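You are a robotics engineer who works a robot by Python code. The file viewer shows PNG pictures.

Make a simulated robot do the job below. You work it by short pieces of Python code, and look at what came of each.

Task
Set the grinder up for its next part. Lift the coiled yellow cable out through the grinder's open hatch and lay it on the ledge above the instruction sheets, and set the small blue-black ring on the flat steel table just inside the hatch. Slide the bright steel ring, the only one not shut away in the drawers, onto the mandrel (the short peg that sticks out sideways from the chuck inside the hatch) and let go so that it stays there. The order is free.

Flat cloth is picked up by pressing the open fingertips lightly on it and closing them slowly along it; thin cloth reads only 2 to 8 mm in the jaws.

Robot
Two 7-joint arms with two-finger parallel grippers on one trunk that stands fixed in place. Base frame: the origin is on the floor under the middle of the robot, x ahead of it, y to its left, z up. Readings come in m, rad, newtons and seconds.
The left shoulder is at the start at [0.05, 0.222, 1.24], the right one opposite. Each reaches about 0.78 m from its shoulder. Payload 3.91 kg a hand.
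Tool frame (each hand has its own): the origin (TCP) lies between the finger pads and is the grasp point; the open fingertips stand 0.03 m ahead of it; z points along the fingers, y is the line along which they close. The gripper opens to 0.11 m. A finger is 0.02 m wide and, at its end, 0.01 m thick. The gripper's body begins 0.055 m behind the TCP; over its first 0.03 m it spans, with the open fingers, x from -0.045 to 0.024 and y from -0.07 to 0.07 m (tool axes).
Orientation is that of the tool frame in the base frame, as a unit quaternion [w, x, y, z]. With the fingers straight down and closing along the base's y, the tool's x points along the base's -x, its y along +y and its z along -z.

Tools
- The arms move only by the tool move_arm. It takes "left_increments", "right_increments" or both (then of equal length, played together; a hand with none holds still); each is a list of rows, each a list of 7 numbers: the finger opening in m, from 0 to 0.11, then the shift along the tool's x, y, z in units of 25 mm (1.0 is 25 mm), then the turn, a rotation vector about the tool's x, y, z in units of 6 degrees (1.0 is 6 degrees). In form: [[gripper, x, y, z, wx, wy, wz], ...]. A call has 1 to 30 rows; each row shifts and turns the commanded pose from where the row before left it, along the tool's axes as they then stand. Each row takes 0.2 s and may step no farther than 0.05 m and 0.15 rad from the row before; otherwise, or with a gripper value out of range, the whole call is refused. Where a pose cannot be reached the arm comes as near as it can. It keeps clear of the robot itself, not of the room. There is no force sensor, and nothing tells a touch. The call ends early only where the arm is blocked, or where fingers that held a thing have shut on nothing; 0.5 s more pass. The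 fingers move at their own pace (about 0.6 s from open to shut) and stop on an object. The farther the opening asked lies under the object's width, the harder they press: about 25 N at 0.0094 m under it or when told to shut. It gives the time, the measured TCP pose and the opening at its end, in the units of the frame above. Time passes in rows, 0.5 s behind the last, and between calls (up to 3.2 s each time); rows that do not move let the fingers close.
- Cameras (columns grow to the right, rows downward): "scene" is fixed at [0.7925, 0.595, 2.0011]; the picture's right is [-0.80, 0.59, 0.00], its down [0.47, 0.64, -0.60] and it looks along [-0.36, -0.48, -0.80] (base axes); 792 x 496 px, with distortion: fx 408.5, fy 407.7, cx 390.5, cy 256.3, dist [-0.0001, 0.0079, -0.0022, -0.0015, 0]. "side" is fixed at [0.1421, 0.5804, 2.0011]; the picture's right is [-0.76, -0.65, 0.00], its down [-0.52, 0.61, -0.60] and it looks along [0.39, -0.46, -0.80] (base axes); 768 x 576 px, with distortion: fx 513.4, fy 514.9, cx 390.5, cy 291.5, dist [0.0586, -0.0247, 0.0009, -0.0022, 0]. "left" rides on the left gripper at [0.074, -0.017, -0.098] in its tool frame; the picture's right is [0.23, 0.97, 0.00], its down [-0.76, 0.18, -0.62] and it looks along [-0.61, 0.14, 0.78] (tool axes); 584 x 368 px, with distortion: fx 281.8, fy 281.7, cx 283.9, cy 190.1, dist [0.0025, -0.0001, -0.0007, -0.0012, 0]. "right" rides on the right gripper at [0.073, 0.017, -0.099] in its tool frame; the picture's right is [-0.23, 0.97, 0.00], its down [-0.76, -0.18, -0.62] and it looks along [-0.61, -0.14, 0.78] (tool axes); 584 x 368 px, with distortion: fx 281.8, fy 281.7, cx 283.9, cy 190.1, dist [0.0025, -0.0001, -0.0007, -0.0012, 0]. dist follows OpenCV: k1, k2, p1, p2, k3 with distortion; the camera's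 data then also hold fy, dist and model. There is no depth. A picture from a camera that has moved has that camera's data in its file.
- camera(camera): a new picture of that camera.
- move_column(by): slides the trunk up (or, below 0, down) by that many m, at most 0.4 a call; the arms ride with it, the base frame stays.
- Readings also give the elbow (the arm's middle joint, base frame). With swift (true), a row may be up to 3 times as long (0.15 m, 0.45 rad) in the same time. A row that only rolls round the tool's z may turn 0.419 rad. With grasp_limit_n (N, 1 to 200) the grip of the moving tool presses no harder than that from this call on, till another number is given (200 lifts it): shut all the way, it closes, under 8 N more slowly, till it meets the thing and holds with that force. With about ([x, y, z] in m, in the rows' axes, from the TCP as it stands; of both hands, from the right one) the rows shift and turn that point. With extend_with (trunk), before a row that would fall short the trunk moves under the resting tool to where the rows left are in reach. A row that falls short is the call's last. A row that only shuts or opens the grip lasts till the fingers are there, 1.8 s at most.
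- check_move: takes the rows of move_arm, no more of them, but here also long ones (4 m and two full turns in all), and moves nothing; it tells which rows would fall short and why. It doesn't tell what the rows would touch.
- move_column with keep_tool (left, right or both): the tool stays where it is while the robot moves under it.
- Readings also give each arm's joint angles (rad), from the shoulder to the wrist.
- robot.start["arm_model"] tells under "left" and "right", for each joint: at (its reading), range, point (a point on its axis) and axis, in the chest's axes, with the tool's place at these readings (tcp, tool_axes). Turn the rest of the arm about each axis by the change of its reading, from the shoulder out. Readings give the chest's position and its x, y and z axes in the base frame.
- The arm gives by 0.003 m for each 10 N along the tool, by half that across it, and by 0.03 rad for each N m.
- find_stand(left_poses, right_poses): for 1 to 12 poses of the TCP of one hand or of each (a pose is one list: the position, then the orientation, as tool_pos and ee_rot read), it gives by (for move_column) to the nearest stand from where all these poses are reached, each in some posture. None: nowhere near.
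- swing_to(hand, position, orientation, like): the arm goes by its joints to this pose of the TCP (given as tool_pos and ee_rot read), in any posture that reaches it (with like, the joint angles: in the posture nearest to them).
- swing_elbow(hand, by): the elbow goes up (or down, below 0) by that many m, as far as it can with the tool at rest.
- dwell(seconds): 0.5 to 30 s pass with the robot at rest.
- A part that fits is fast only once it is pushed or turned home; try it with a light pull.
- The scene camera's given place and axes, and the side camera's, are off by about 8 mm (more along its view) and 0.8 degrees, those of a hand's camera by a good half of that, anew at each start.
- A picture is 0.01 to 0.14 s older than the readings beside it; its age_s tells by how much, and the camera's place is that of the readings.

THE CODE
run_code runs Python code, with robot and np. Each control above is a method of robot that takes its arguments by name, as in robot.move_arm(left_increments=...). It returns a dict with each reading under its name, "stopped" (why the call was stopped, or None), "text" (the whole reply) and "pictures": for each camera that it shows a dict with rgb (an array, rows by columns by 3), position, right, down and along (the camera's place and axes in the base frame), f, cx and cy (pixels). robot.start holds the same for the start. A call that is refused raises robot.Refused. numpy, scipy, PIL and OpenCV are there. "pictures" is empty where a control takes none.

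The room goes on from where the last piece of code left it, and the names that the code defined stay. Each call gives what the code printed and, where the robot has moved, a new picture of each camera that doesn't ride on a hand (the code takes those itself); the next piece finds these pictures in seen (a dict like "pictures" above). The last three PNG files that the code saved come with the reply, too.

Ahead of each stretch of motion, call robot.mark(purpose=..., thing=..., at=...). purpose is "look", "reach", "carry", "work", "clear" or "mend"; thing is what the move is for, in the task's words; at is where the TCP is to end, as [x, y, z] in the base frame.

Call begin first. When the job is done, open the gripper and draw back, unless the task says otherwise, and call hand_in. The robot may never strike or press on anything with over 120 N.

Request:
begin()

```text
The code runs in /workdir/runs/start0.
time_s: 0.0
left_tool_pos: [0.3096, 0.3472, 1.4516]
left_ee_rot: [0.0, -0.002, 1.0, 0.001]
left_grip_width: 0.11
left_joint angles: [2.747, -0.346, 1.873, 1.281, 0.532, 2.011, 2.138]
left_elbow: [0.164, 0.1407, 1.5031]
right_tool_pos: [0.3423, -0.0067, 1.4518]
right_ee_rot: [0.0, 0.001, 1.0, 0.001]
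right_grip_width: 0.1099
right_joint angles: [2.667, 0.03, -1.89, 0.942, -0.511, 2.011, -2.161]
right_elbow: [0.192, -0.21, 1.5032]
trunk travel left (down, up): [-0.482, 0.0]
chest position: [0.0001, -0.0002, 1.242]
chest axes: [[1.0, 0.0, 0.0], [0.0, 1.0, 0.0], [0.0, 0.0, 1.0]]
at 0 s; pictures: scene, side
```

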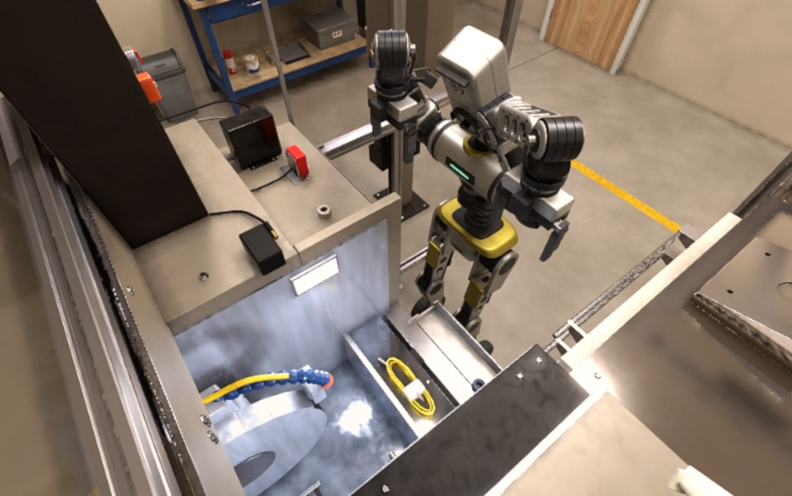

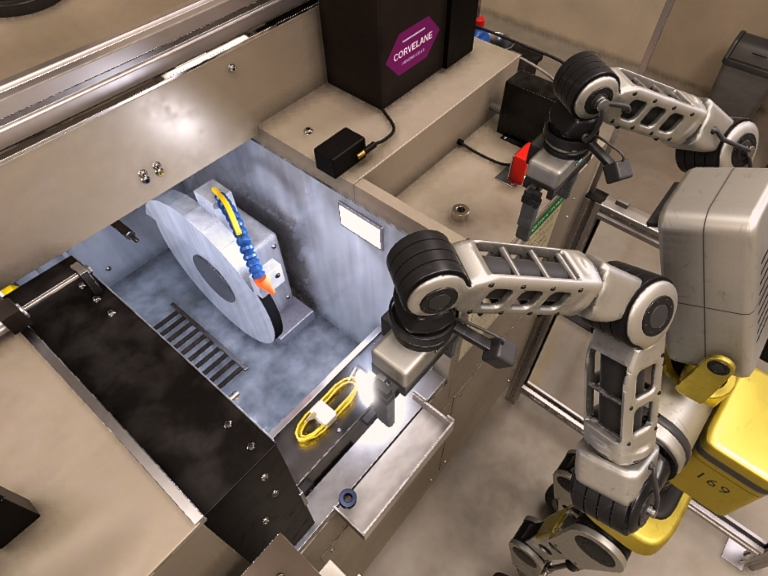

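```python
from PIL import Image
import cv2, json
print(robot.start.keys())
print(robot.start['text'])
print(robot.start['arm_model'])
P={}
for c in ['scene','side','left','right']:
    r=robot.camera(camera=c)
    P[c]=r['pictures'][c]
    print(c,{k:v for k,v in P[c].items() if k!='rgb'})
def save(img,name,s=2,box=None):
    im=Image.fromarray(img)
    if box: im=im.crop(box)
    im=im.resize((int(im.width*s),int(im.height*s)),Image.LANCZOS); im.save(name)
save(P['left']['rgb'],'l.png'); save(P['right']['rgb'],'r.png'); save(P['side']['rgb'],'side.png')
```

```text
dict_keys(['stopped', 'text', 'time_s', 'left_tool_pos', 'left_ee_rot', 'left_grip_width', 'left_joint angles', 'left_elbow', 'right_tool_pos', 'right_ee_rot', 'right_grip_width', 'right_joint angles', 'right_elbow', 'trunk travel left (down, up)', 'chest position', 'chest axes', 'pictures', 'arm_model'])
time_s: 0.0
left_tool_pos: [0.3096, 0.3472, 1.4516]
left_ee_rot: [0.0, -0.002, 1.0, 0.001]
left_grip_width: 0.11
left_joint angles: [2.747, -0.346, 1.873, 1.281, 0.532, 2.011, 2.138]
left_elbow: [0.164, 0.1407, 1.5031]
right_tool_pos: [0.3423, -0.0067, 1.4518]
right_ee_rot: [0.0, 0.001, 1.0, 0.001]
right_grip_width: 0.1099
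right_joint angles: [2.667, 0.03, -1.89, 0.942, -0.511, 2.011, -2.161]
right_elbow: [0.192, -0.21, 1.5032]
trunk travel left (down, up): [-0.482, 0.0]
chest position: [0.0001, -0.0002, 1.242]
chest axes: [[1.0, 0.0, 0.0], [0.0, 1.0, 0.0], [0.0, 0.0, 1.0]]
{'left': {'at': [2.74802, -0.34627, 1.87291, 1.28055, 0.53198, 2.00992, 2.13873], 'range': [[-1.15192, 2.96706], [-0.40143, 2.56563], [-2.56563, 2.56563], [0.03491, 2.51327], [-2.86234, 2.86234], [-2.00713, 2.00713], [-3.00197, 3.00197]], 'point': [[0.05, 0.1578, 0.0], [0.05, 0.2222, 0.0], [0.0822, 0.1919, 0.0776], [0.1653, 0.1392, 0.2622], [0.2147, 0.1979, 0.3171], [0.3098, 0.3474, 0.4005], [0.3098, 0.3474, 0.3455]], 'axis': [[0.0, -1.0, 0.0], [-0.9235, 0.0, 0.3835], [-0.3608, 0.3395, -0.8687], [-0.843, 0.2798, 0.4594], [-0.4856, -0.7634, -0.426], [-0.8439, 0.5365, 0.0006], [0.0, -0.0011, 1.0]], 'slides': [False, False, False, False, False, False, False], 'tcp': [0.3098, 0.3476, 0.2105], 'tool_axes': [[-1.0, -0.0016, 0.0], [-0.0016, 1.0, 0.0011], [0.0, 0.0011, -1.0]]}, 'right': {'at': [2.66616, 0.02967, -1.88949, 0.94178, -0.51103, 2.00992, -2.16142], 'range': [[-1.15192, 2.96706], [-0.40143, 2.56563], [-2.56563, 2.56563], [0.03491, 2.51327], [-2.86234, 2.86234], [-2.00713, 2.00713], [-3.00197, 3.00197]], 'point': [[0.05, -0.1578, 0.0], [0.05, -0.2222, 0.0], [0.0908, -0.2249, 0.0793], [0.192, -0.2121, 0.2621], [0.2425, -0.1546, 0.3172], [0.3414, -0.0077, 0.4009], [0.3414, -0.0076, 0.3459]], 'axis': [[0.0, -1.0, 0.0], [0.8891, 0.0, -0.4577], [0.4575, -0.0297, 0.8887], [-0.84, 0.3132, 0.443], [0.5049, 0.7501, 0.4271], [-0.8298, 0.558, 0.0009], [0.0004, 0.0023, -1.0]], 'slides': [False, False, False, False, False, False, False], 'tcp': [0.3415, -0.0073, 0.2109], 'tool_axes': [[-1.0, 0.0013, -0.0004], [0.0013, 1.0, 0.0023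], [0.0004, 0.0023, -1.0]]}}
scene {'position': array([0.7925, 0.595 , 2.0011]), 'right': array([-0.8044,  0.5941,  0.    ]), 'down': array([ 0.4748,  0.6429, -0.601 ]), 'along': array([-0.3571, -0.4834, -0.7992]), 'f': 408.5, 'cx': 390.5, 'cy': 256.3, 'fy': 407.7, 'dist': array([-0.0001,  0.0079, -0.0022, -0.0015,  0.    ]), 'model': 'radial', 'age_s': 0.086}
side {'position': array([0.1421, 0.5804, 2.0011]), 'right': array([-0.7622, -0.6473,  0.    ]), 'down': array([-0.5186,  0.6106, -0.5986]), 'along': array([ 0.3875, -0.4563, -0.801 ]), 'f': 513.4, 'cx': 390.5, 'cy': 291.5, 'fy': 514.9, 'dist': array([ 0.0586, -0.0247,  0.0009, -0.0022,  0.    ]), 'model': 'radial', 'age_s': 0.092}
left {'position': array([0.2351, 0.3293, 1.5506]), 'right': array([-0.2284,  0.9736,  0.001 ]), 'down': array([0.7617, 0.1781, 0.623 ]), 'along': array([ 0.6064,  0.143 , -0.7822]), 'f': 281.8, 'cx': 283.9, 'cy': 190.1, 'fy': 281.7, 'dist': array([ 0.0025, -0.0001, -0.0007, -0.0012,  0.    ]), 'model': 'radial', 'age_s': 0.075}
right {'position': array([0.2667, 0.0099, 1.5489]), 'right': array([0.2288, 0.9734, 0.0025]), 'down': array([ 0.7616, -0.1806,  0.6224]), 'along': array([ 0.6064, -0.1405, -0.7827]), 'f': 281.8, 'cx': 283.9, 'cy': 190.1, 'fy': 281.7, 'dist': array([ 0.0025, -0.0001, -0.0007, -0.0012,  0.    ]), 'model': 'radial', 'age_s': 0.072}
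at 0 s; pictures: l.png, r.png, side.png
```

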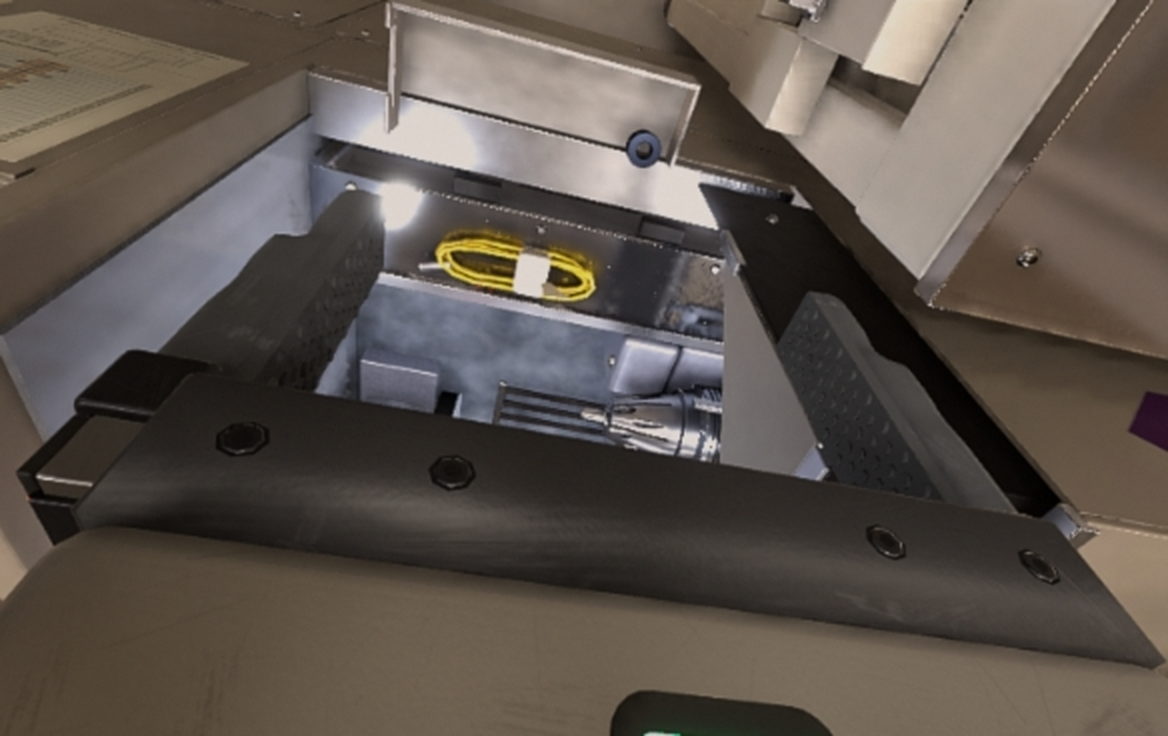

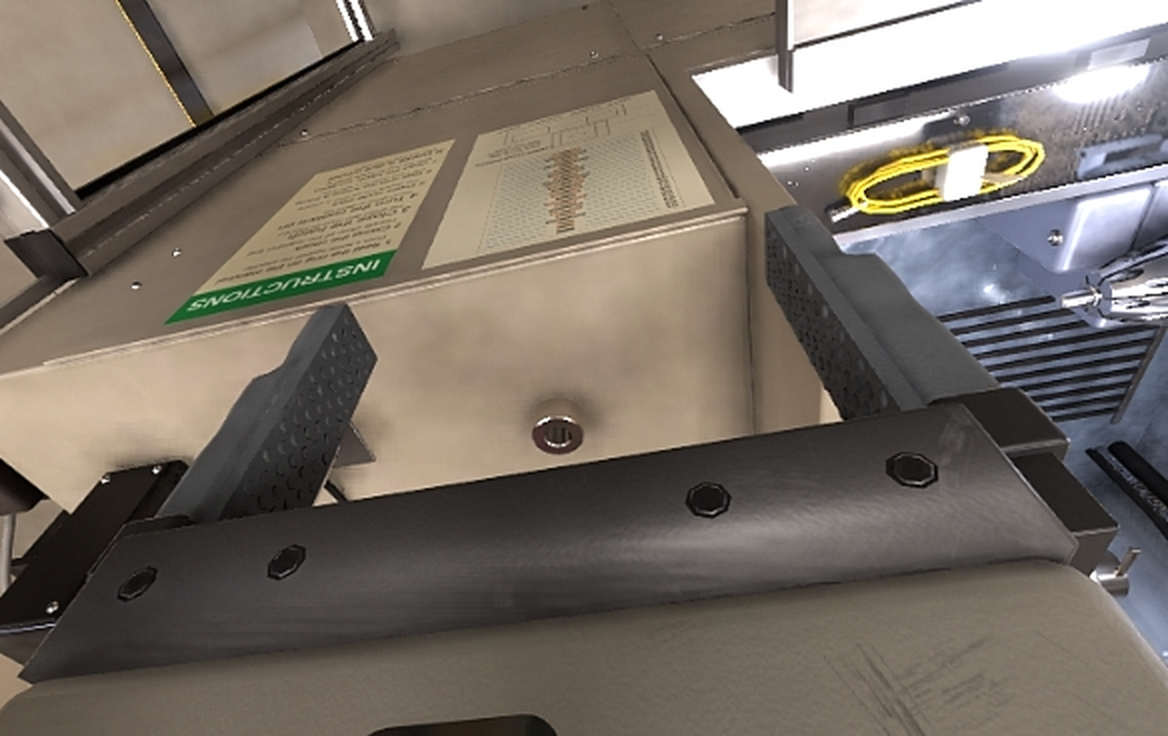

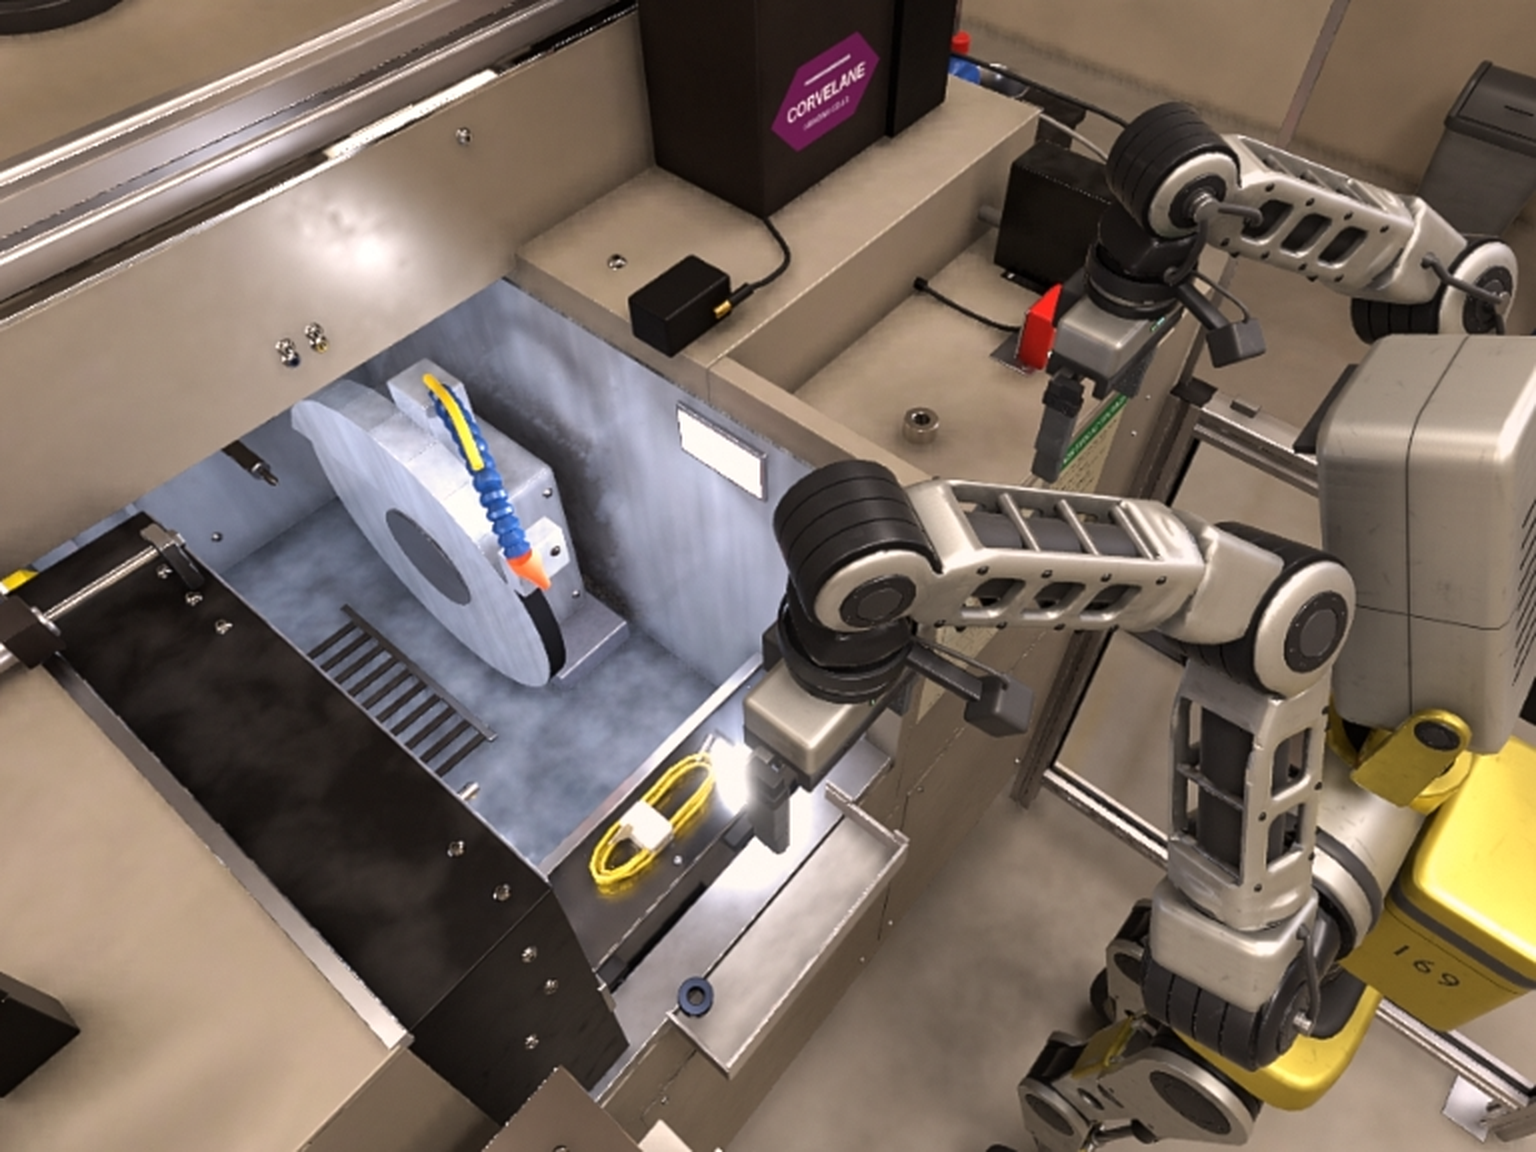

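```python
def crop(pic,box,name,s=6,grid=10):
    im=Image.fromarray(pic['rgb'] if isinstance(pic,dict) else pic).crop(box)
    im=im.resize((im.width*s,im.height*s),Image.BICUBIC)
    a=np.array(im).copy()
    if grid:
        for x in range((box[0]//grid+1)*grid,box[2],grid):
            X=int((x-box[0]+0.5)*s); cv2.line(a,(X,0),(X,8),(0,255,0),1); cv2.line(a,(X,a.shape[0]-8),(X,a.shape[0]),(0,255,0),1)
            if x%(2*grid)==0: cv2.putText(a,str(x),(X-14,22),0,0.45,(0,255,0),1)
        for y in range((box[1]//grid+1)*grid,box[3],grid):
            Y=int((y-box[1]+0.5)*s); cv2.line(a,(0,Y),(8,Y),(0,255,0),1); cv2.line(a,(a.shape[1]-8,Y),(a.shape[1],Y),(0,255,0),1)
            if y%(2*grid)==0: cv2.putText(a,str(y),(10,Y+5),0,0.45,(0,255,0),1)
    Image.fromarray(a).save(name)
save(P['scene']['rgb'],'scene.png',2)
crop(P['scene'],(330,280,530,440),'a.png',6)
crop(P['side'],(200,340,470,550),'b.png',5)
```

```text
at 0 s; pictures: scene.png, a.png, b.png
```

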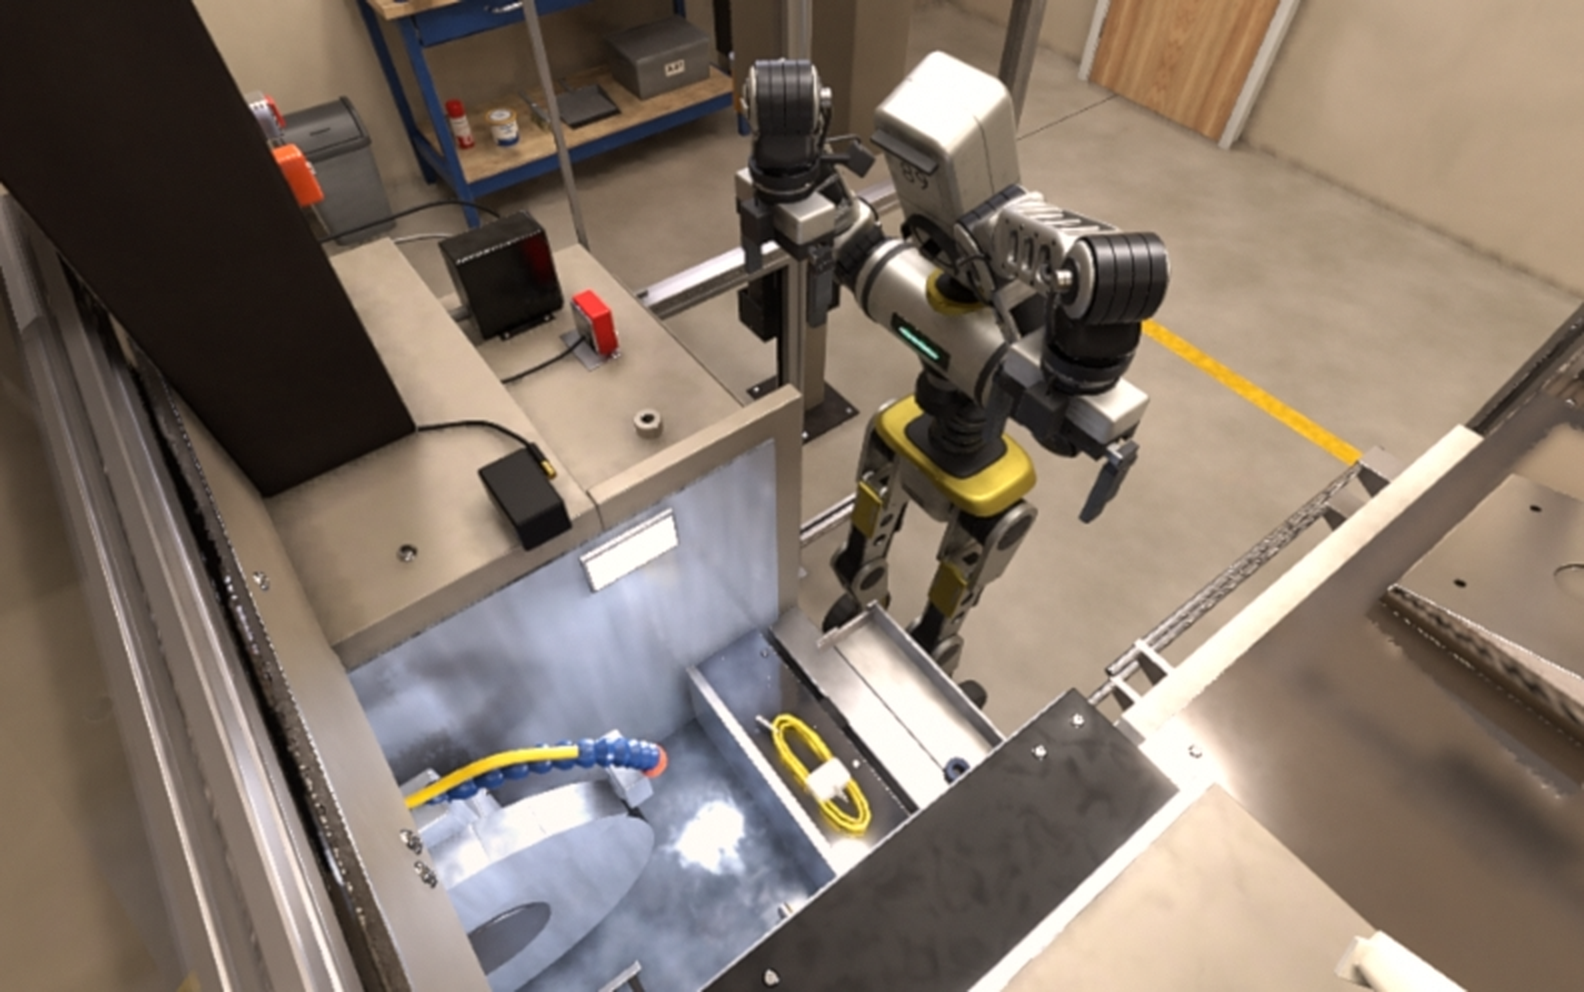

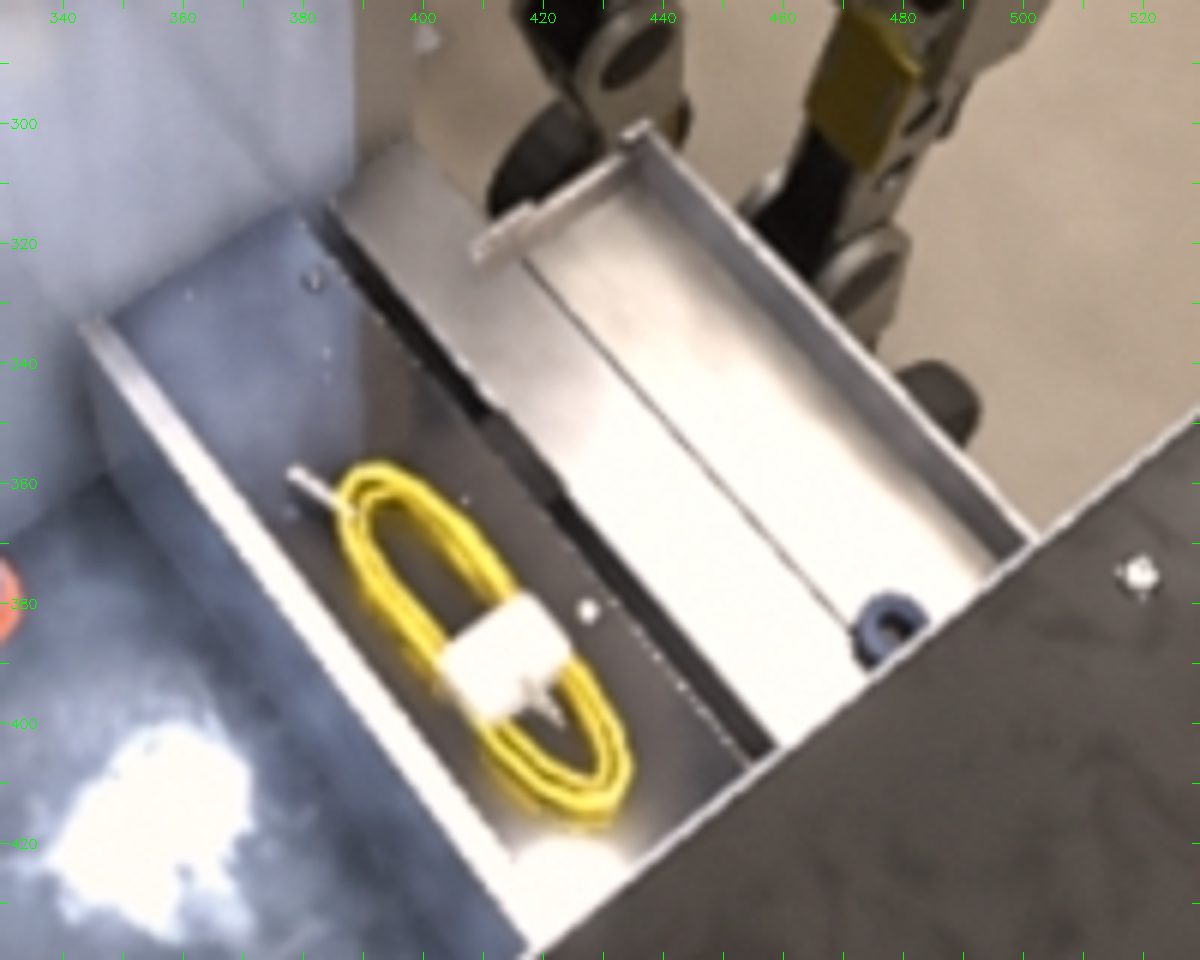

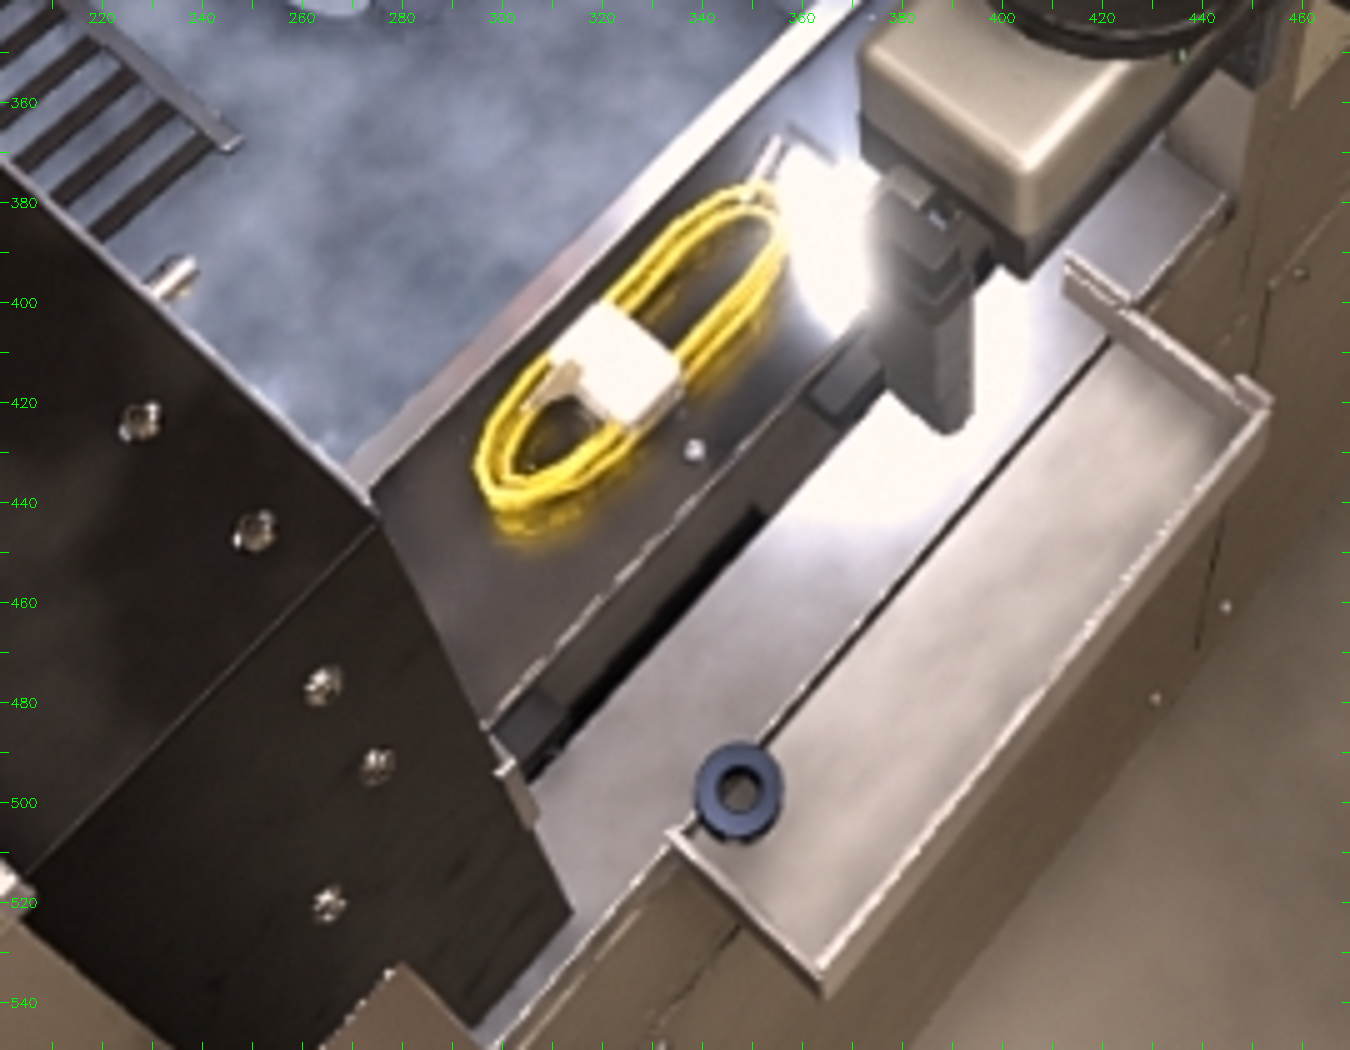

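```python
crop(P['left'],(170,0,400,240),'a.png',5)
crop(P['right'],(380,0,584,200),'b.png',6)
crop(P['right'],(240,170,330,250),'c.png',10)
```

```text
at 0 s; pictures: a.png, b.png, c.png
```

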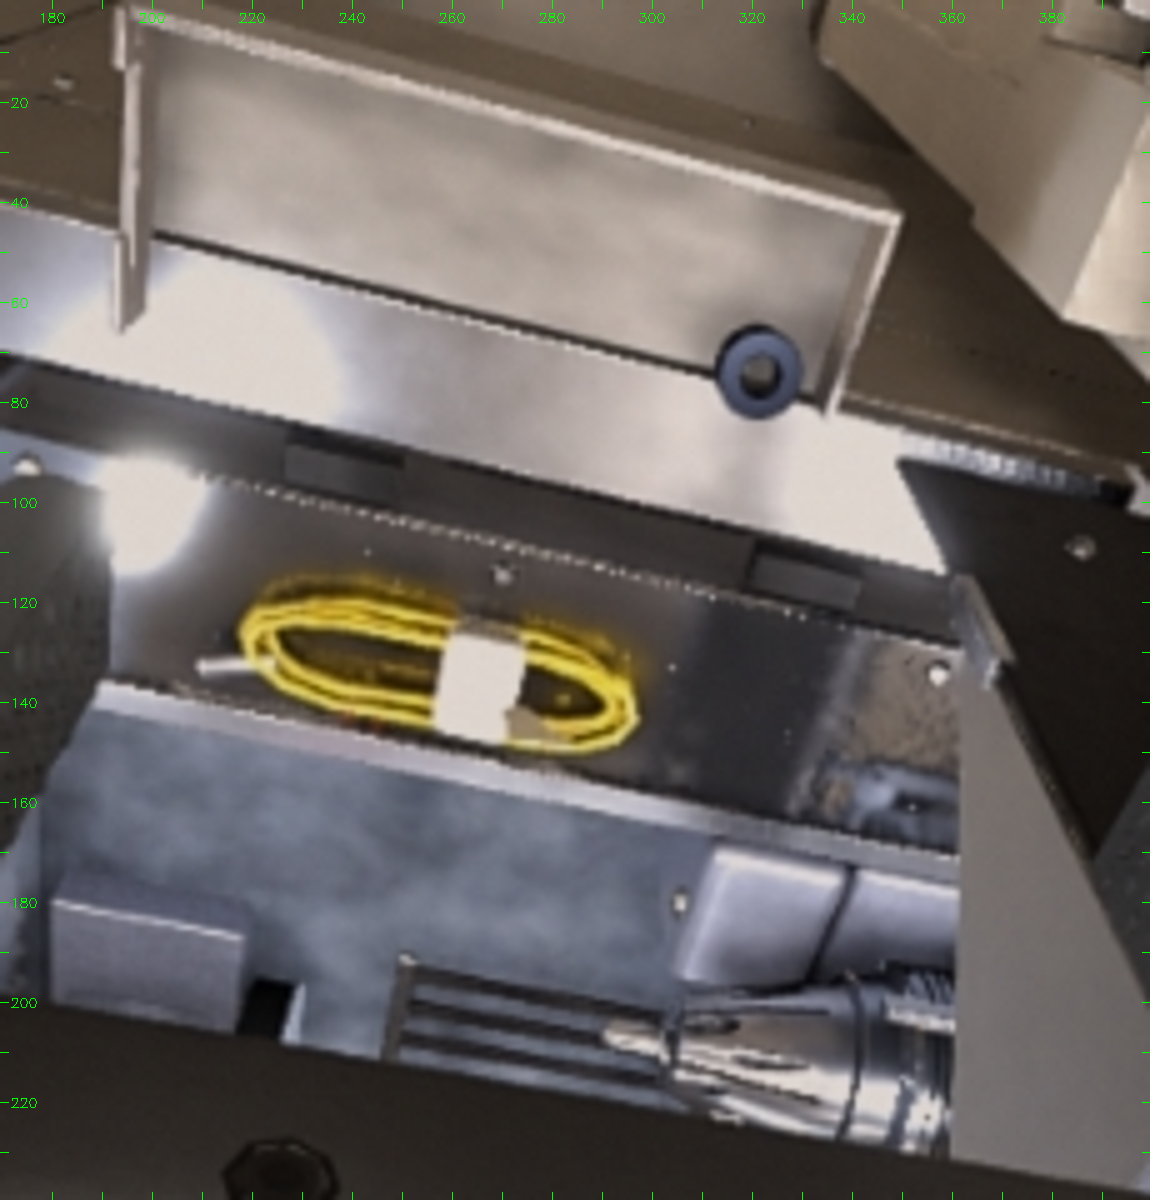

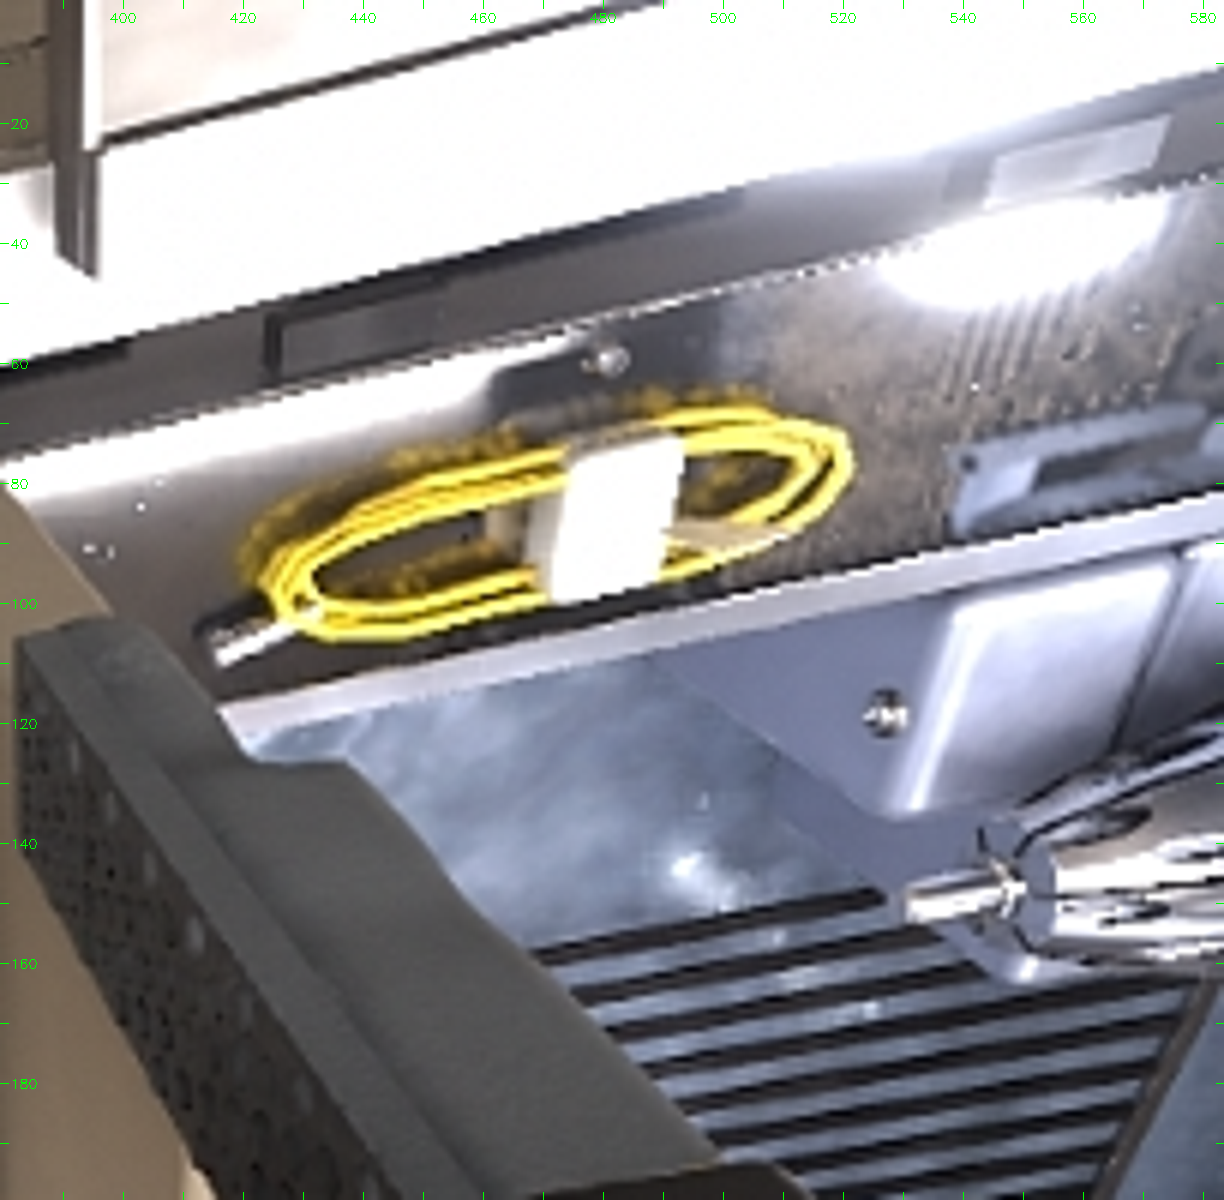

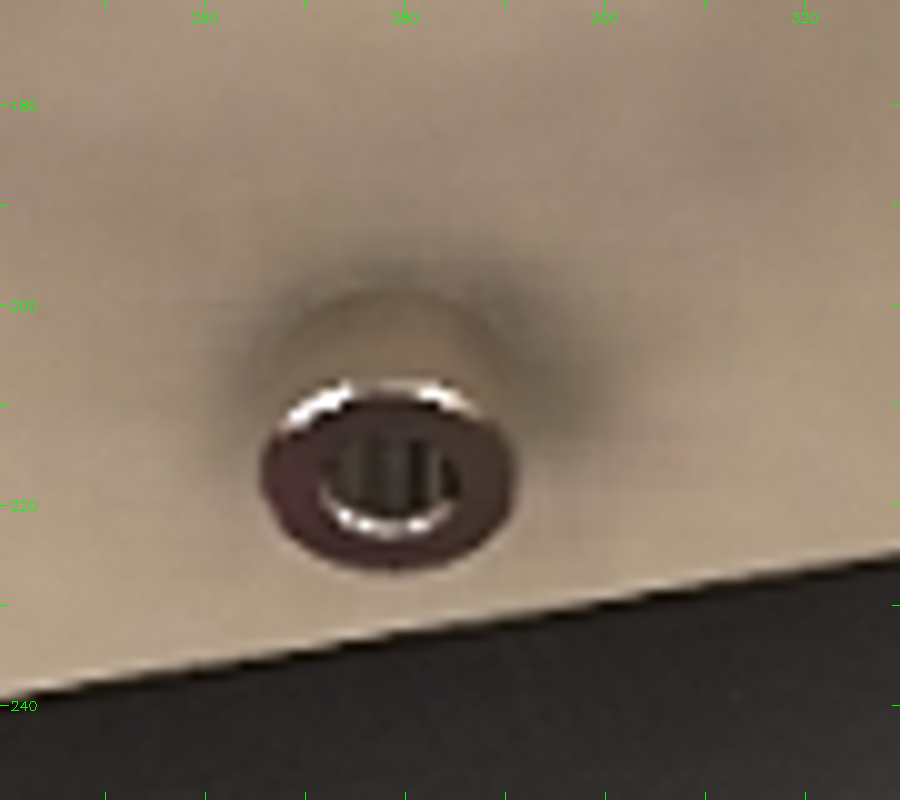

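```python
crop(P['scene'],(180,130,420,320),'a.png',5)
crop(P['side'],(290,100,550,260),'b.png',5)
crop(P['scene'],(350,330,630,496),'c.png',5)
```

```text
at 0 s; pictures: a.png, b.png, c.png
```

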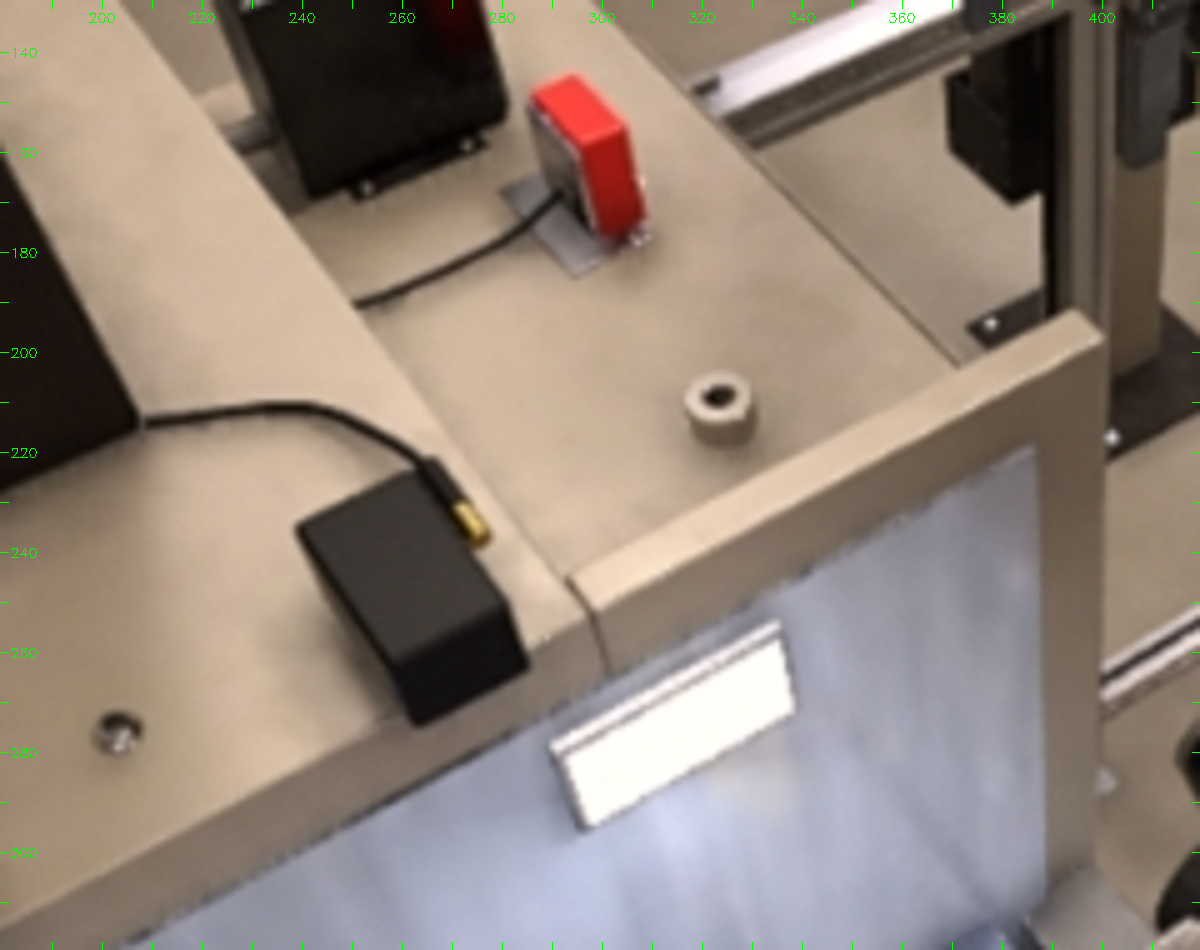

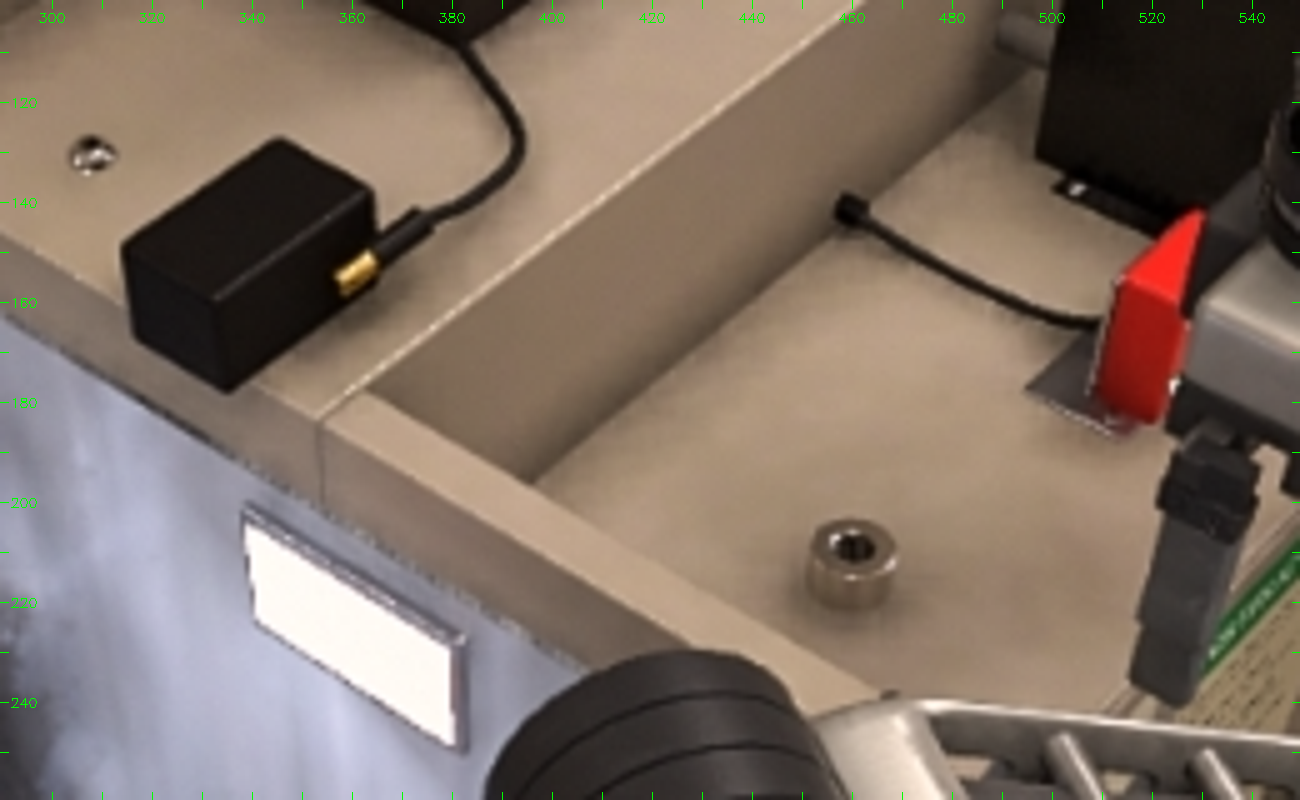

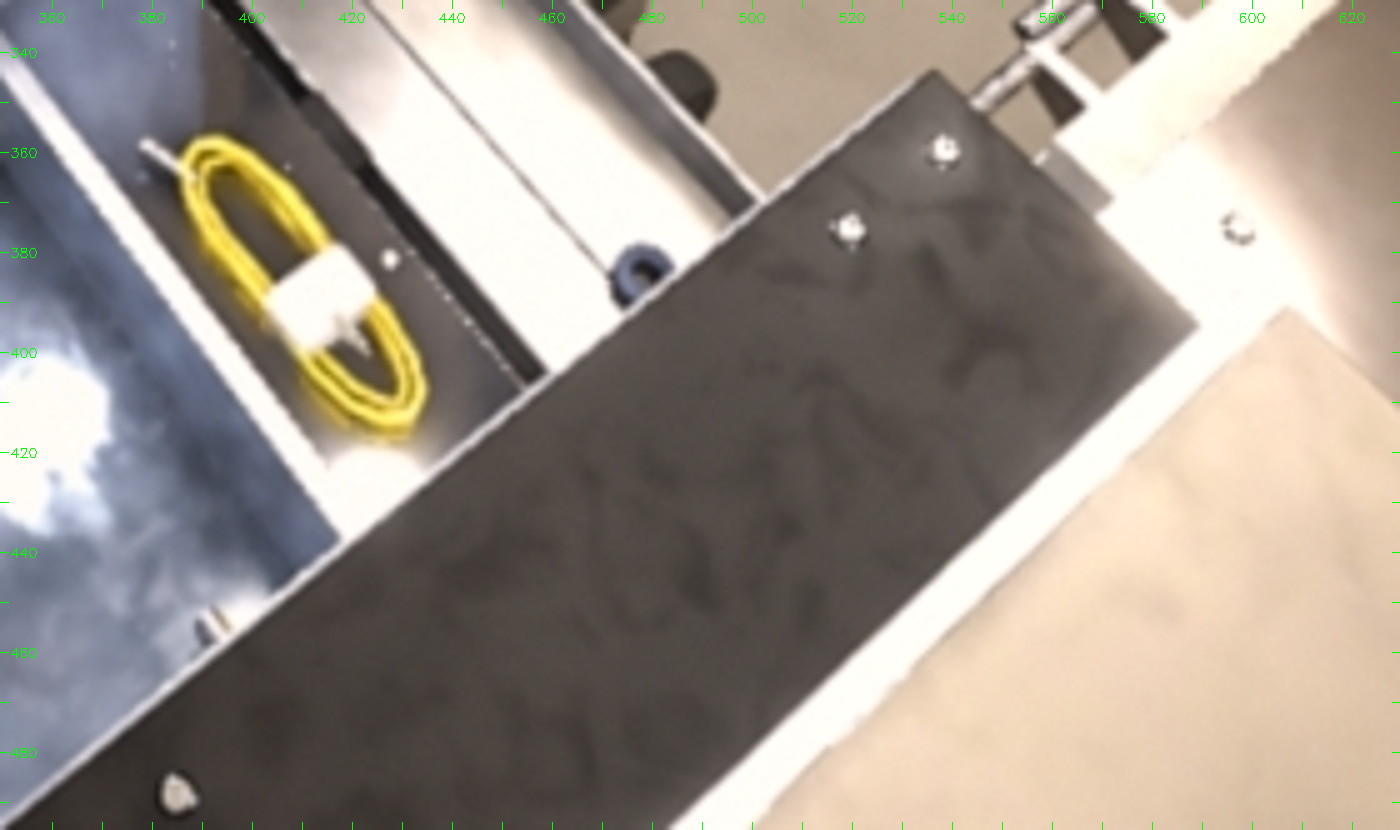

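```python
from scipy.spatial.transform import Rotation as Rot, Slerp
from scipy.optimize import least_squares
np.set_printoptions(precision=4,suppress=True,linewidth=150)
PICS={'scene':(P['scene'],'scene'),'side':(P['side'],'side'),'L0':(P['left'],'left'),'R0':(P['right'],'right')}
CORR={c:np.zeros(6) for c in ['scene','side','left','right']}
PC={}
def campose(name,corr=None,pc=None):
    p,c=PICS[name]; d=(corr or CORR)[c]+(pc if pc is not None else PC).get(name,np.zeros(6))
    R=np.array([p['right'],p['down'],p['along']]).T
    U,_,Vt=np.linalg.svd(R); R=U@Vt
    return np.array(p['position'])+R@d[:3], R@Rot.from_rotvec(d[3:]).as_matrix()
def proj(name,X,corr=None,pc=None):
    p,c=PICS[name]; t,R=campose(name,corr,pc)
    x=(np.asarray(X,float)-t)@R; a=x[...,0]/x[...,2]; b=x[...,1]/x[...,2]
    k1,k2,p1,p2,k3=p['dist']; r2=a*a+b*b; k=1+k1*r2+k2*r2**2+k3*r2**3
    return np.stack([p['f']*(a*k+2*p1*a*b+p2*(r2+2*a*a))+p['cx'],p['fy']*(b*k+p1*(r2+2*b*b)+2*p2*a*b)+p['cy']],-1)
def ray(name,uv):
    p,c=PICS[name]; t,R=campose(name)
    K=np.array([[p['f'],0,p['cx']],[0,p['fy'],p['cy']],[0,0,1]])
    n=cv2.undistortPoints(np.array([[uv]],float),K,np.array(p['dist']))[0,0]
    d=R@np.array([n[0],n[1],1]); return t,d/np.linalg.norm(d)
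def tri(obs):
    A=np.zeros((3,3));b=np.zeros(3)
    for n,uv in obs.items():
        t,d=ray(n,uv); M=np.eye(3)-np.outer(d,d); A+=M;b+=M@t
    return np.linalg.solve(A,b)
def onplane(name,uv,v,ax=2):
    t,d=ray(name,uv); return t+d*(v-t[ax])/d[ax]
OBS={
'screw_mid':{'scene':(427.5,381.2),'side':(338.5,429.5),'L0':(270.1,114.3),'R0':(480.5,59.2)},
'dark':{'scene':(478,384),'side':(347.1,497.1),'L0':(321.3,74.7)},
'plug':{'scene':(378.3,358),'side':(355.5,367.1),'L0':(209.1,132.9),'R0':(415.7,109)},
'mtip':{'scene':(390.5,452.5),'side':(237.9,392.5),'L0':(290.3,206.1),'R0':(530.3,150.3)},
'steel':{'scene':(323.1,208.9),'side':(460.1,208.7),'R0':(278.4,217.5)},
'trayRO':{'scene':(437,300.2),'side':(453.5,419.9),'L0':(194.5,1)},
'trayLO':{'side':(363.9,533.5),'L0':(349.5,42.5)},
'trayLI':{'side':(333.9,505.9),'L0':(335.5,82)},
'trayRI':{'scene':(408.5,320.5),'side':(413.1,391.1),'L0':(193.9,65.9),'R0':(395.5,45.8)},
'screw_r':{'scene':(382,326),'L0':(174.9,92.5)},
'screw_up':{'scene':(203.3,276.1),'side':(308.1,130.5)},
'gold':{'scene':(273.7,234.1),'side':(360.7,154.1)},
'seam':{'scene':(297.9,251.9),'side':(353.9,183.5)},
'lamp1':{'scene':(296.5,295.1),'side':(340.7,223.9)},
'lamp2':{'scene':(338.7,271.1),'side':(380.5,248.5)},
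'covA':{'scene':(538.5,359.5),'side':(250.5,445.7)},
'covB':{'scene':(519.5,375.3),'side':(227.5,423.9)},
'covC':{'scene':(536.5,343.3),'side':(275.1,443.1)},
'grate':{'side':(245.9,368.5),'L0':(250.7,191.5)},
}
PT={}
def BA(verbose=True,sig=0.6):
    global CORR,PC
    cams=list(CORR); names=list(OBS)
    hp=[n for n in PICS if PICS[n][1] in('left','right') and any(n in o for o in OBS.values())]
    x0=np.concatenate([CORR[c] for c in cams]+[PC.get(n,np.zeros(6)) for n in hp]+[tri(OBS[n]) for n in names])
    def unp(x):
        co={c:x[6*i:6*i+6] for i,c in enumerate(cams)}; o=24
        pc={n:x[o+6*i:o+6*i+6] for i,n in enumerate(hp)}; o+=6*len(hp)
        return co,pc,x[o:].reshape(-1,3)
    idx={n:[i for i,k in enumerate(names) if n in OBS[k]] for n in PICS}
    def f(x):
        co,pc,X=unp(x); r=[]
        for c in cams:
            s=1 if c in('scene','side') else 0.55
            r+=list(co[c]/(s*np.array([.005,.005,.008,.008,.008,.008])))
        for n in hp: r+=list(pc[n]/np.array([.0004]*3+[.0015]*3))
        for n,ii in idx.items():
            if ii: r+=list(((proj(n,X[ii],co,pc)-np.array([OBS[names[i]][n] for i in ii]))/sig).ravel())
        return np.array(r)
    s=least_squares(f,x0,loss='soft_l1',f_scale=2,x_scale=0.01)
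    CORR,PC,X=unp(s.x)
    cov=np.linalg.inv(s.jac.T@s.jac); sd=np.sqrt(np.diag(cov))[24+6*len(hp):].reshape(-1,3)
    for i,n in enumerate(names):
        PT[n]=X[i]
        if verbose: print(n,X[i],'sd',np.round(sd[i]*1000,1),{k:tuple(np.round(proj(k,X[i])-v,1).tolist()) for k,v in OBS[n].items()})
    for c in cams: print(c,CORR[c])
BA()
```

```text
screw_mid [0.4907 0.3524 0.9665] sd [3.7 3.3 6.7] {'scene': (-0.4, 0.1), 'side': (0.3, 0.2), 'L0': (-0.0, 0.0), 'R0': (0.2, 0.1)}
dark [0.3872 0.4362 0.9603] sd [3.3 3.6 7.1] {'scene': (0.2, 0.3), 'side': (0.2, -0.1), 'L0': (-0.0, 0.0)}
plug [0.5578 0.2292 0.981 ] sd [4.1 3.  6.6] {'scene': (0.0, -0.3), 'side': (-0.4, -0.0), 'L0': (0.2, -0.3), 'R0': (-0.1, 0.2)}
mtip [0.6766 0.4442 1.0397] sd [4.6 3.6 6. ] {'scene': (0.2, -0.2), 'side': (-0.2, -0.1), 'L0': (0.2, -0.0), 'R0': (-0.2, 0.1)}
steel [ 0.5126 -0.0532  1.2836] sd [3.8 3.3 4.4] {'scene': (-0.1, -0.1), 'side': (-0.1, 0.0), 'R0': (0.0, -0.1)}
trayRO [0.318  0.188  0.9825] sd [3.2 3.2 7.9] {'scene': (0.2, 0.0), 'side': (-0.1, 0.3), 'L0': (-0.4, 0.1)}
trayLO [0.3163 0.465  0.98  ] sd [3.2 3.7 7.8] {'side': (-0.1, -0.0), 'L0': (0.0, -0.1)}
trayLI [0.3916 0.4659 0.9732] sd [3.6 3.7 8.1] {'side': (0.3, 0.3), 'L0': (-0.1, 0.5)}
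trayRI [0.4248 0.1889 0.9762] sd [3.4 3.  6.7] {'scene': (-0.1, 0.5), 'side': (-0.1, -0.1), 'L0': (-0.5, -0.1), 'R0': (0.2, -0.3)}
screw_r [0.4907 0.1511 0.9647] sd [3.9 3.4 7.6] {'scene': (-0.3, -0.3), 'L0': (0.3, -0.0)}
screw_up [0.8165 0.0473 1.3766] sd [5.3 3.6 4.5] {'scene': (0.0, 0.0), 'side': (0.0, -0.0)}
gold [0.6696 0.0542 1.4008] sd [4.3 3.4 4.1] {'scene': (0.0, 0.1), 'side': (0.0, -0.1)}
seam [0.6472 0.0993 1.375 ] sd [4.1 3.2 4.2] {'scene': (-0.1, -0.2), 'side': (-0.1, 0.2)}
lamp1 [0.6802 0.1125 1.2616] sd [4.4 3.2 4.9] {'scene': (0.2, 0.3), 'side': (0.2, -0.3)}
lamp2 [0.5754 0.1134 1.2649] sd [3.8 3.2 4.8] {'scene': (-0.1, -0.2), 'side': (-0.1, 0.2)}
covA [0.4298 0.5272 1.3557] sd [2.9 3.5 4.1] {'scene': (-0.0, -0.0), 'side': (-0.0, 0.0)}
covB [0.4755 0.5273 1.3549] sd [3.  3.5 4. ] {'scene': (0.2, 0.2), 'side': (0.1, -0.1)}
covC [0.409  0.5049 1.3542] sd [2.8 3.3 4.1] {'scene': (-0.1, -0.1), 'side': (-0.1, 0.1)}
grate [0.846  0.3521 0.8033] sd [ 9.9  4.3 13.9] {'side': (-0.0, -0.3), 'L0': (0.3, -0.3)}
scene [ 0.0014 -0.001  -0.0062  0.0017  0.0023  0.0013]
side [-0.0008  0.0047 -0.0043 -0.0075 -0.0085  0.0027]
left [-0.0044  0.0007  0.0013  0.0013 -0.0017 -0.0042]
right [ 0.0014 -0.0011 -0.0009  0.0022  0.      0.0032]
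at 0 s; pictures: none, as the robot has not moved
```

```python
crop(P['scene'],(170,330,400,496),'a.png',5)
crop(P['side'],(100,160,340,370),'b.png',5)
crop(P['right'],(130,0,430,250),'c.png',4)
```

```text
at 0 s; pictures: a.png, b.png, c.png
```

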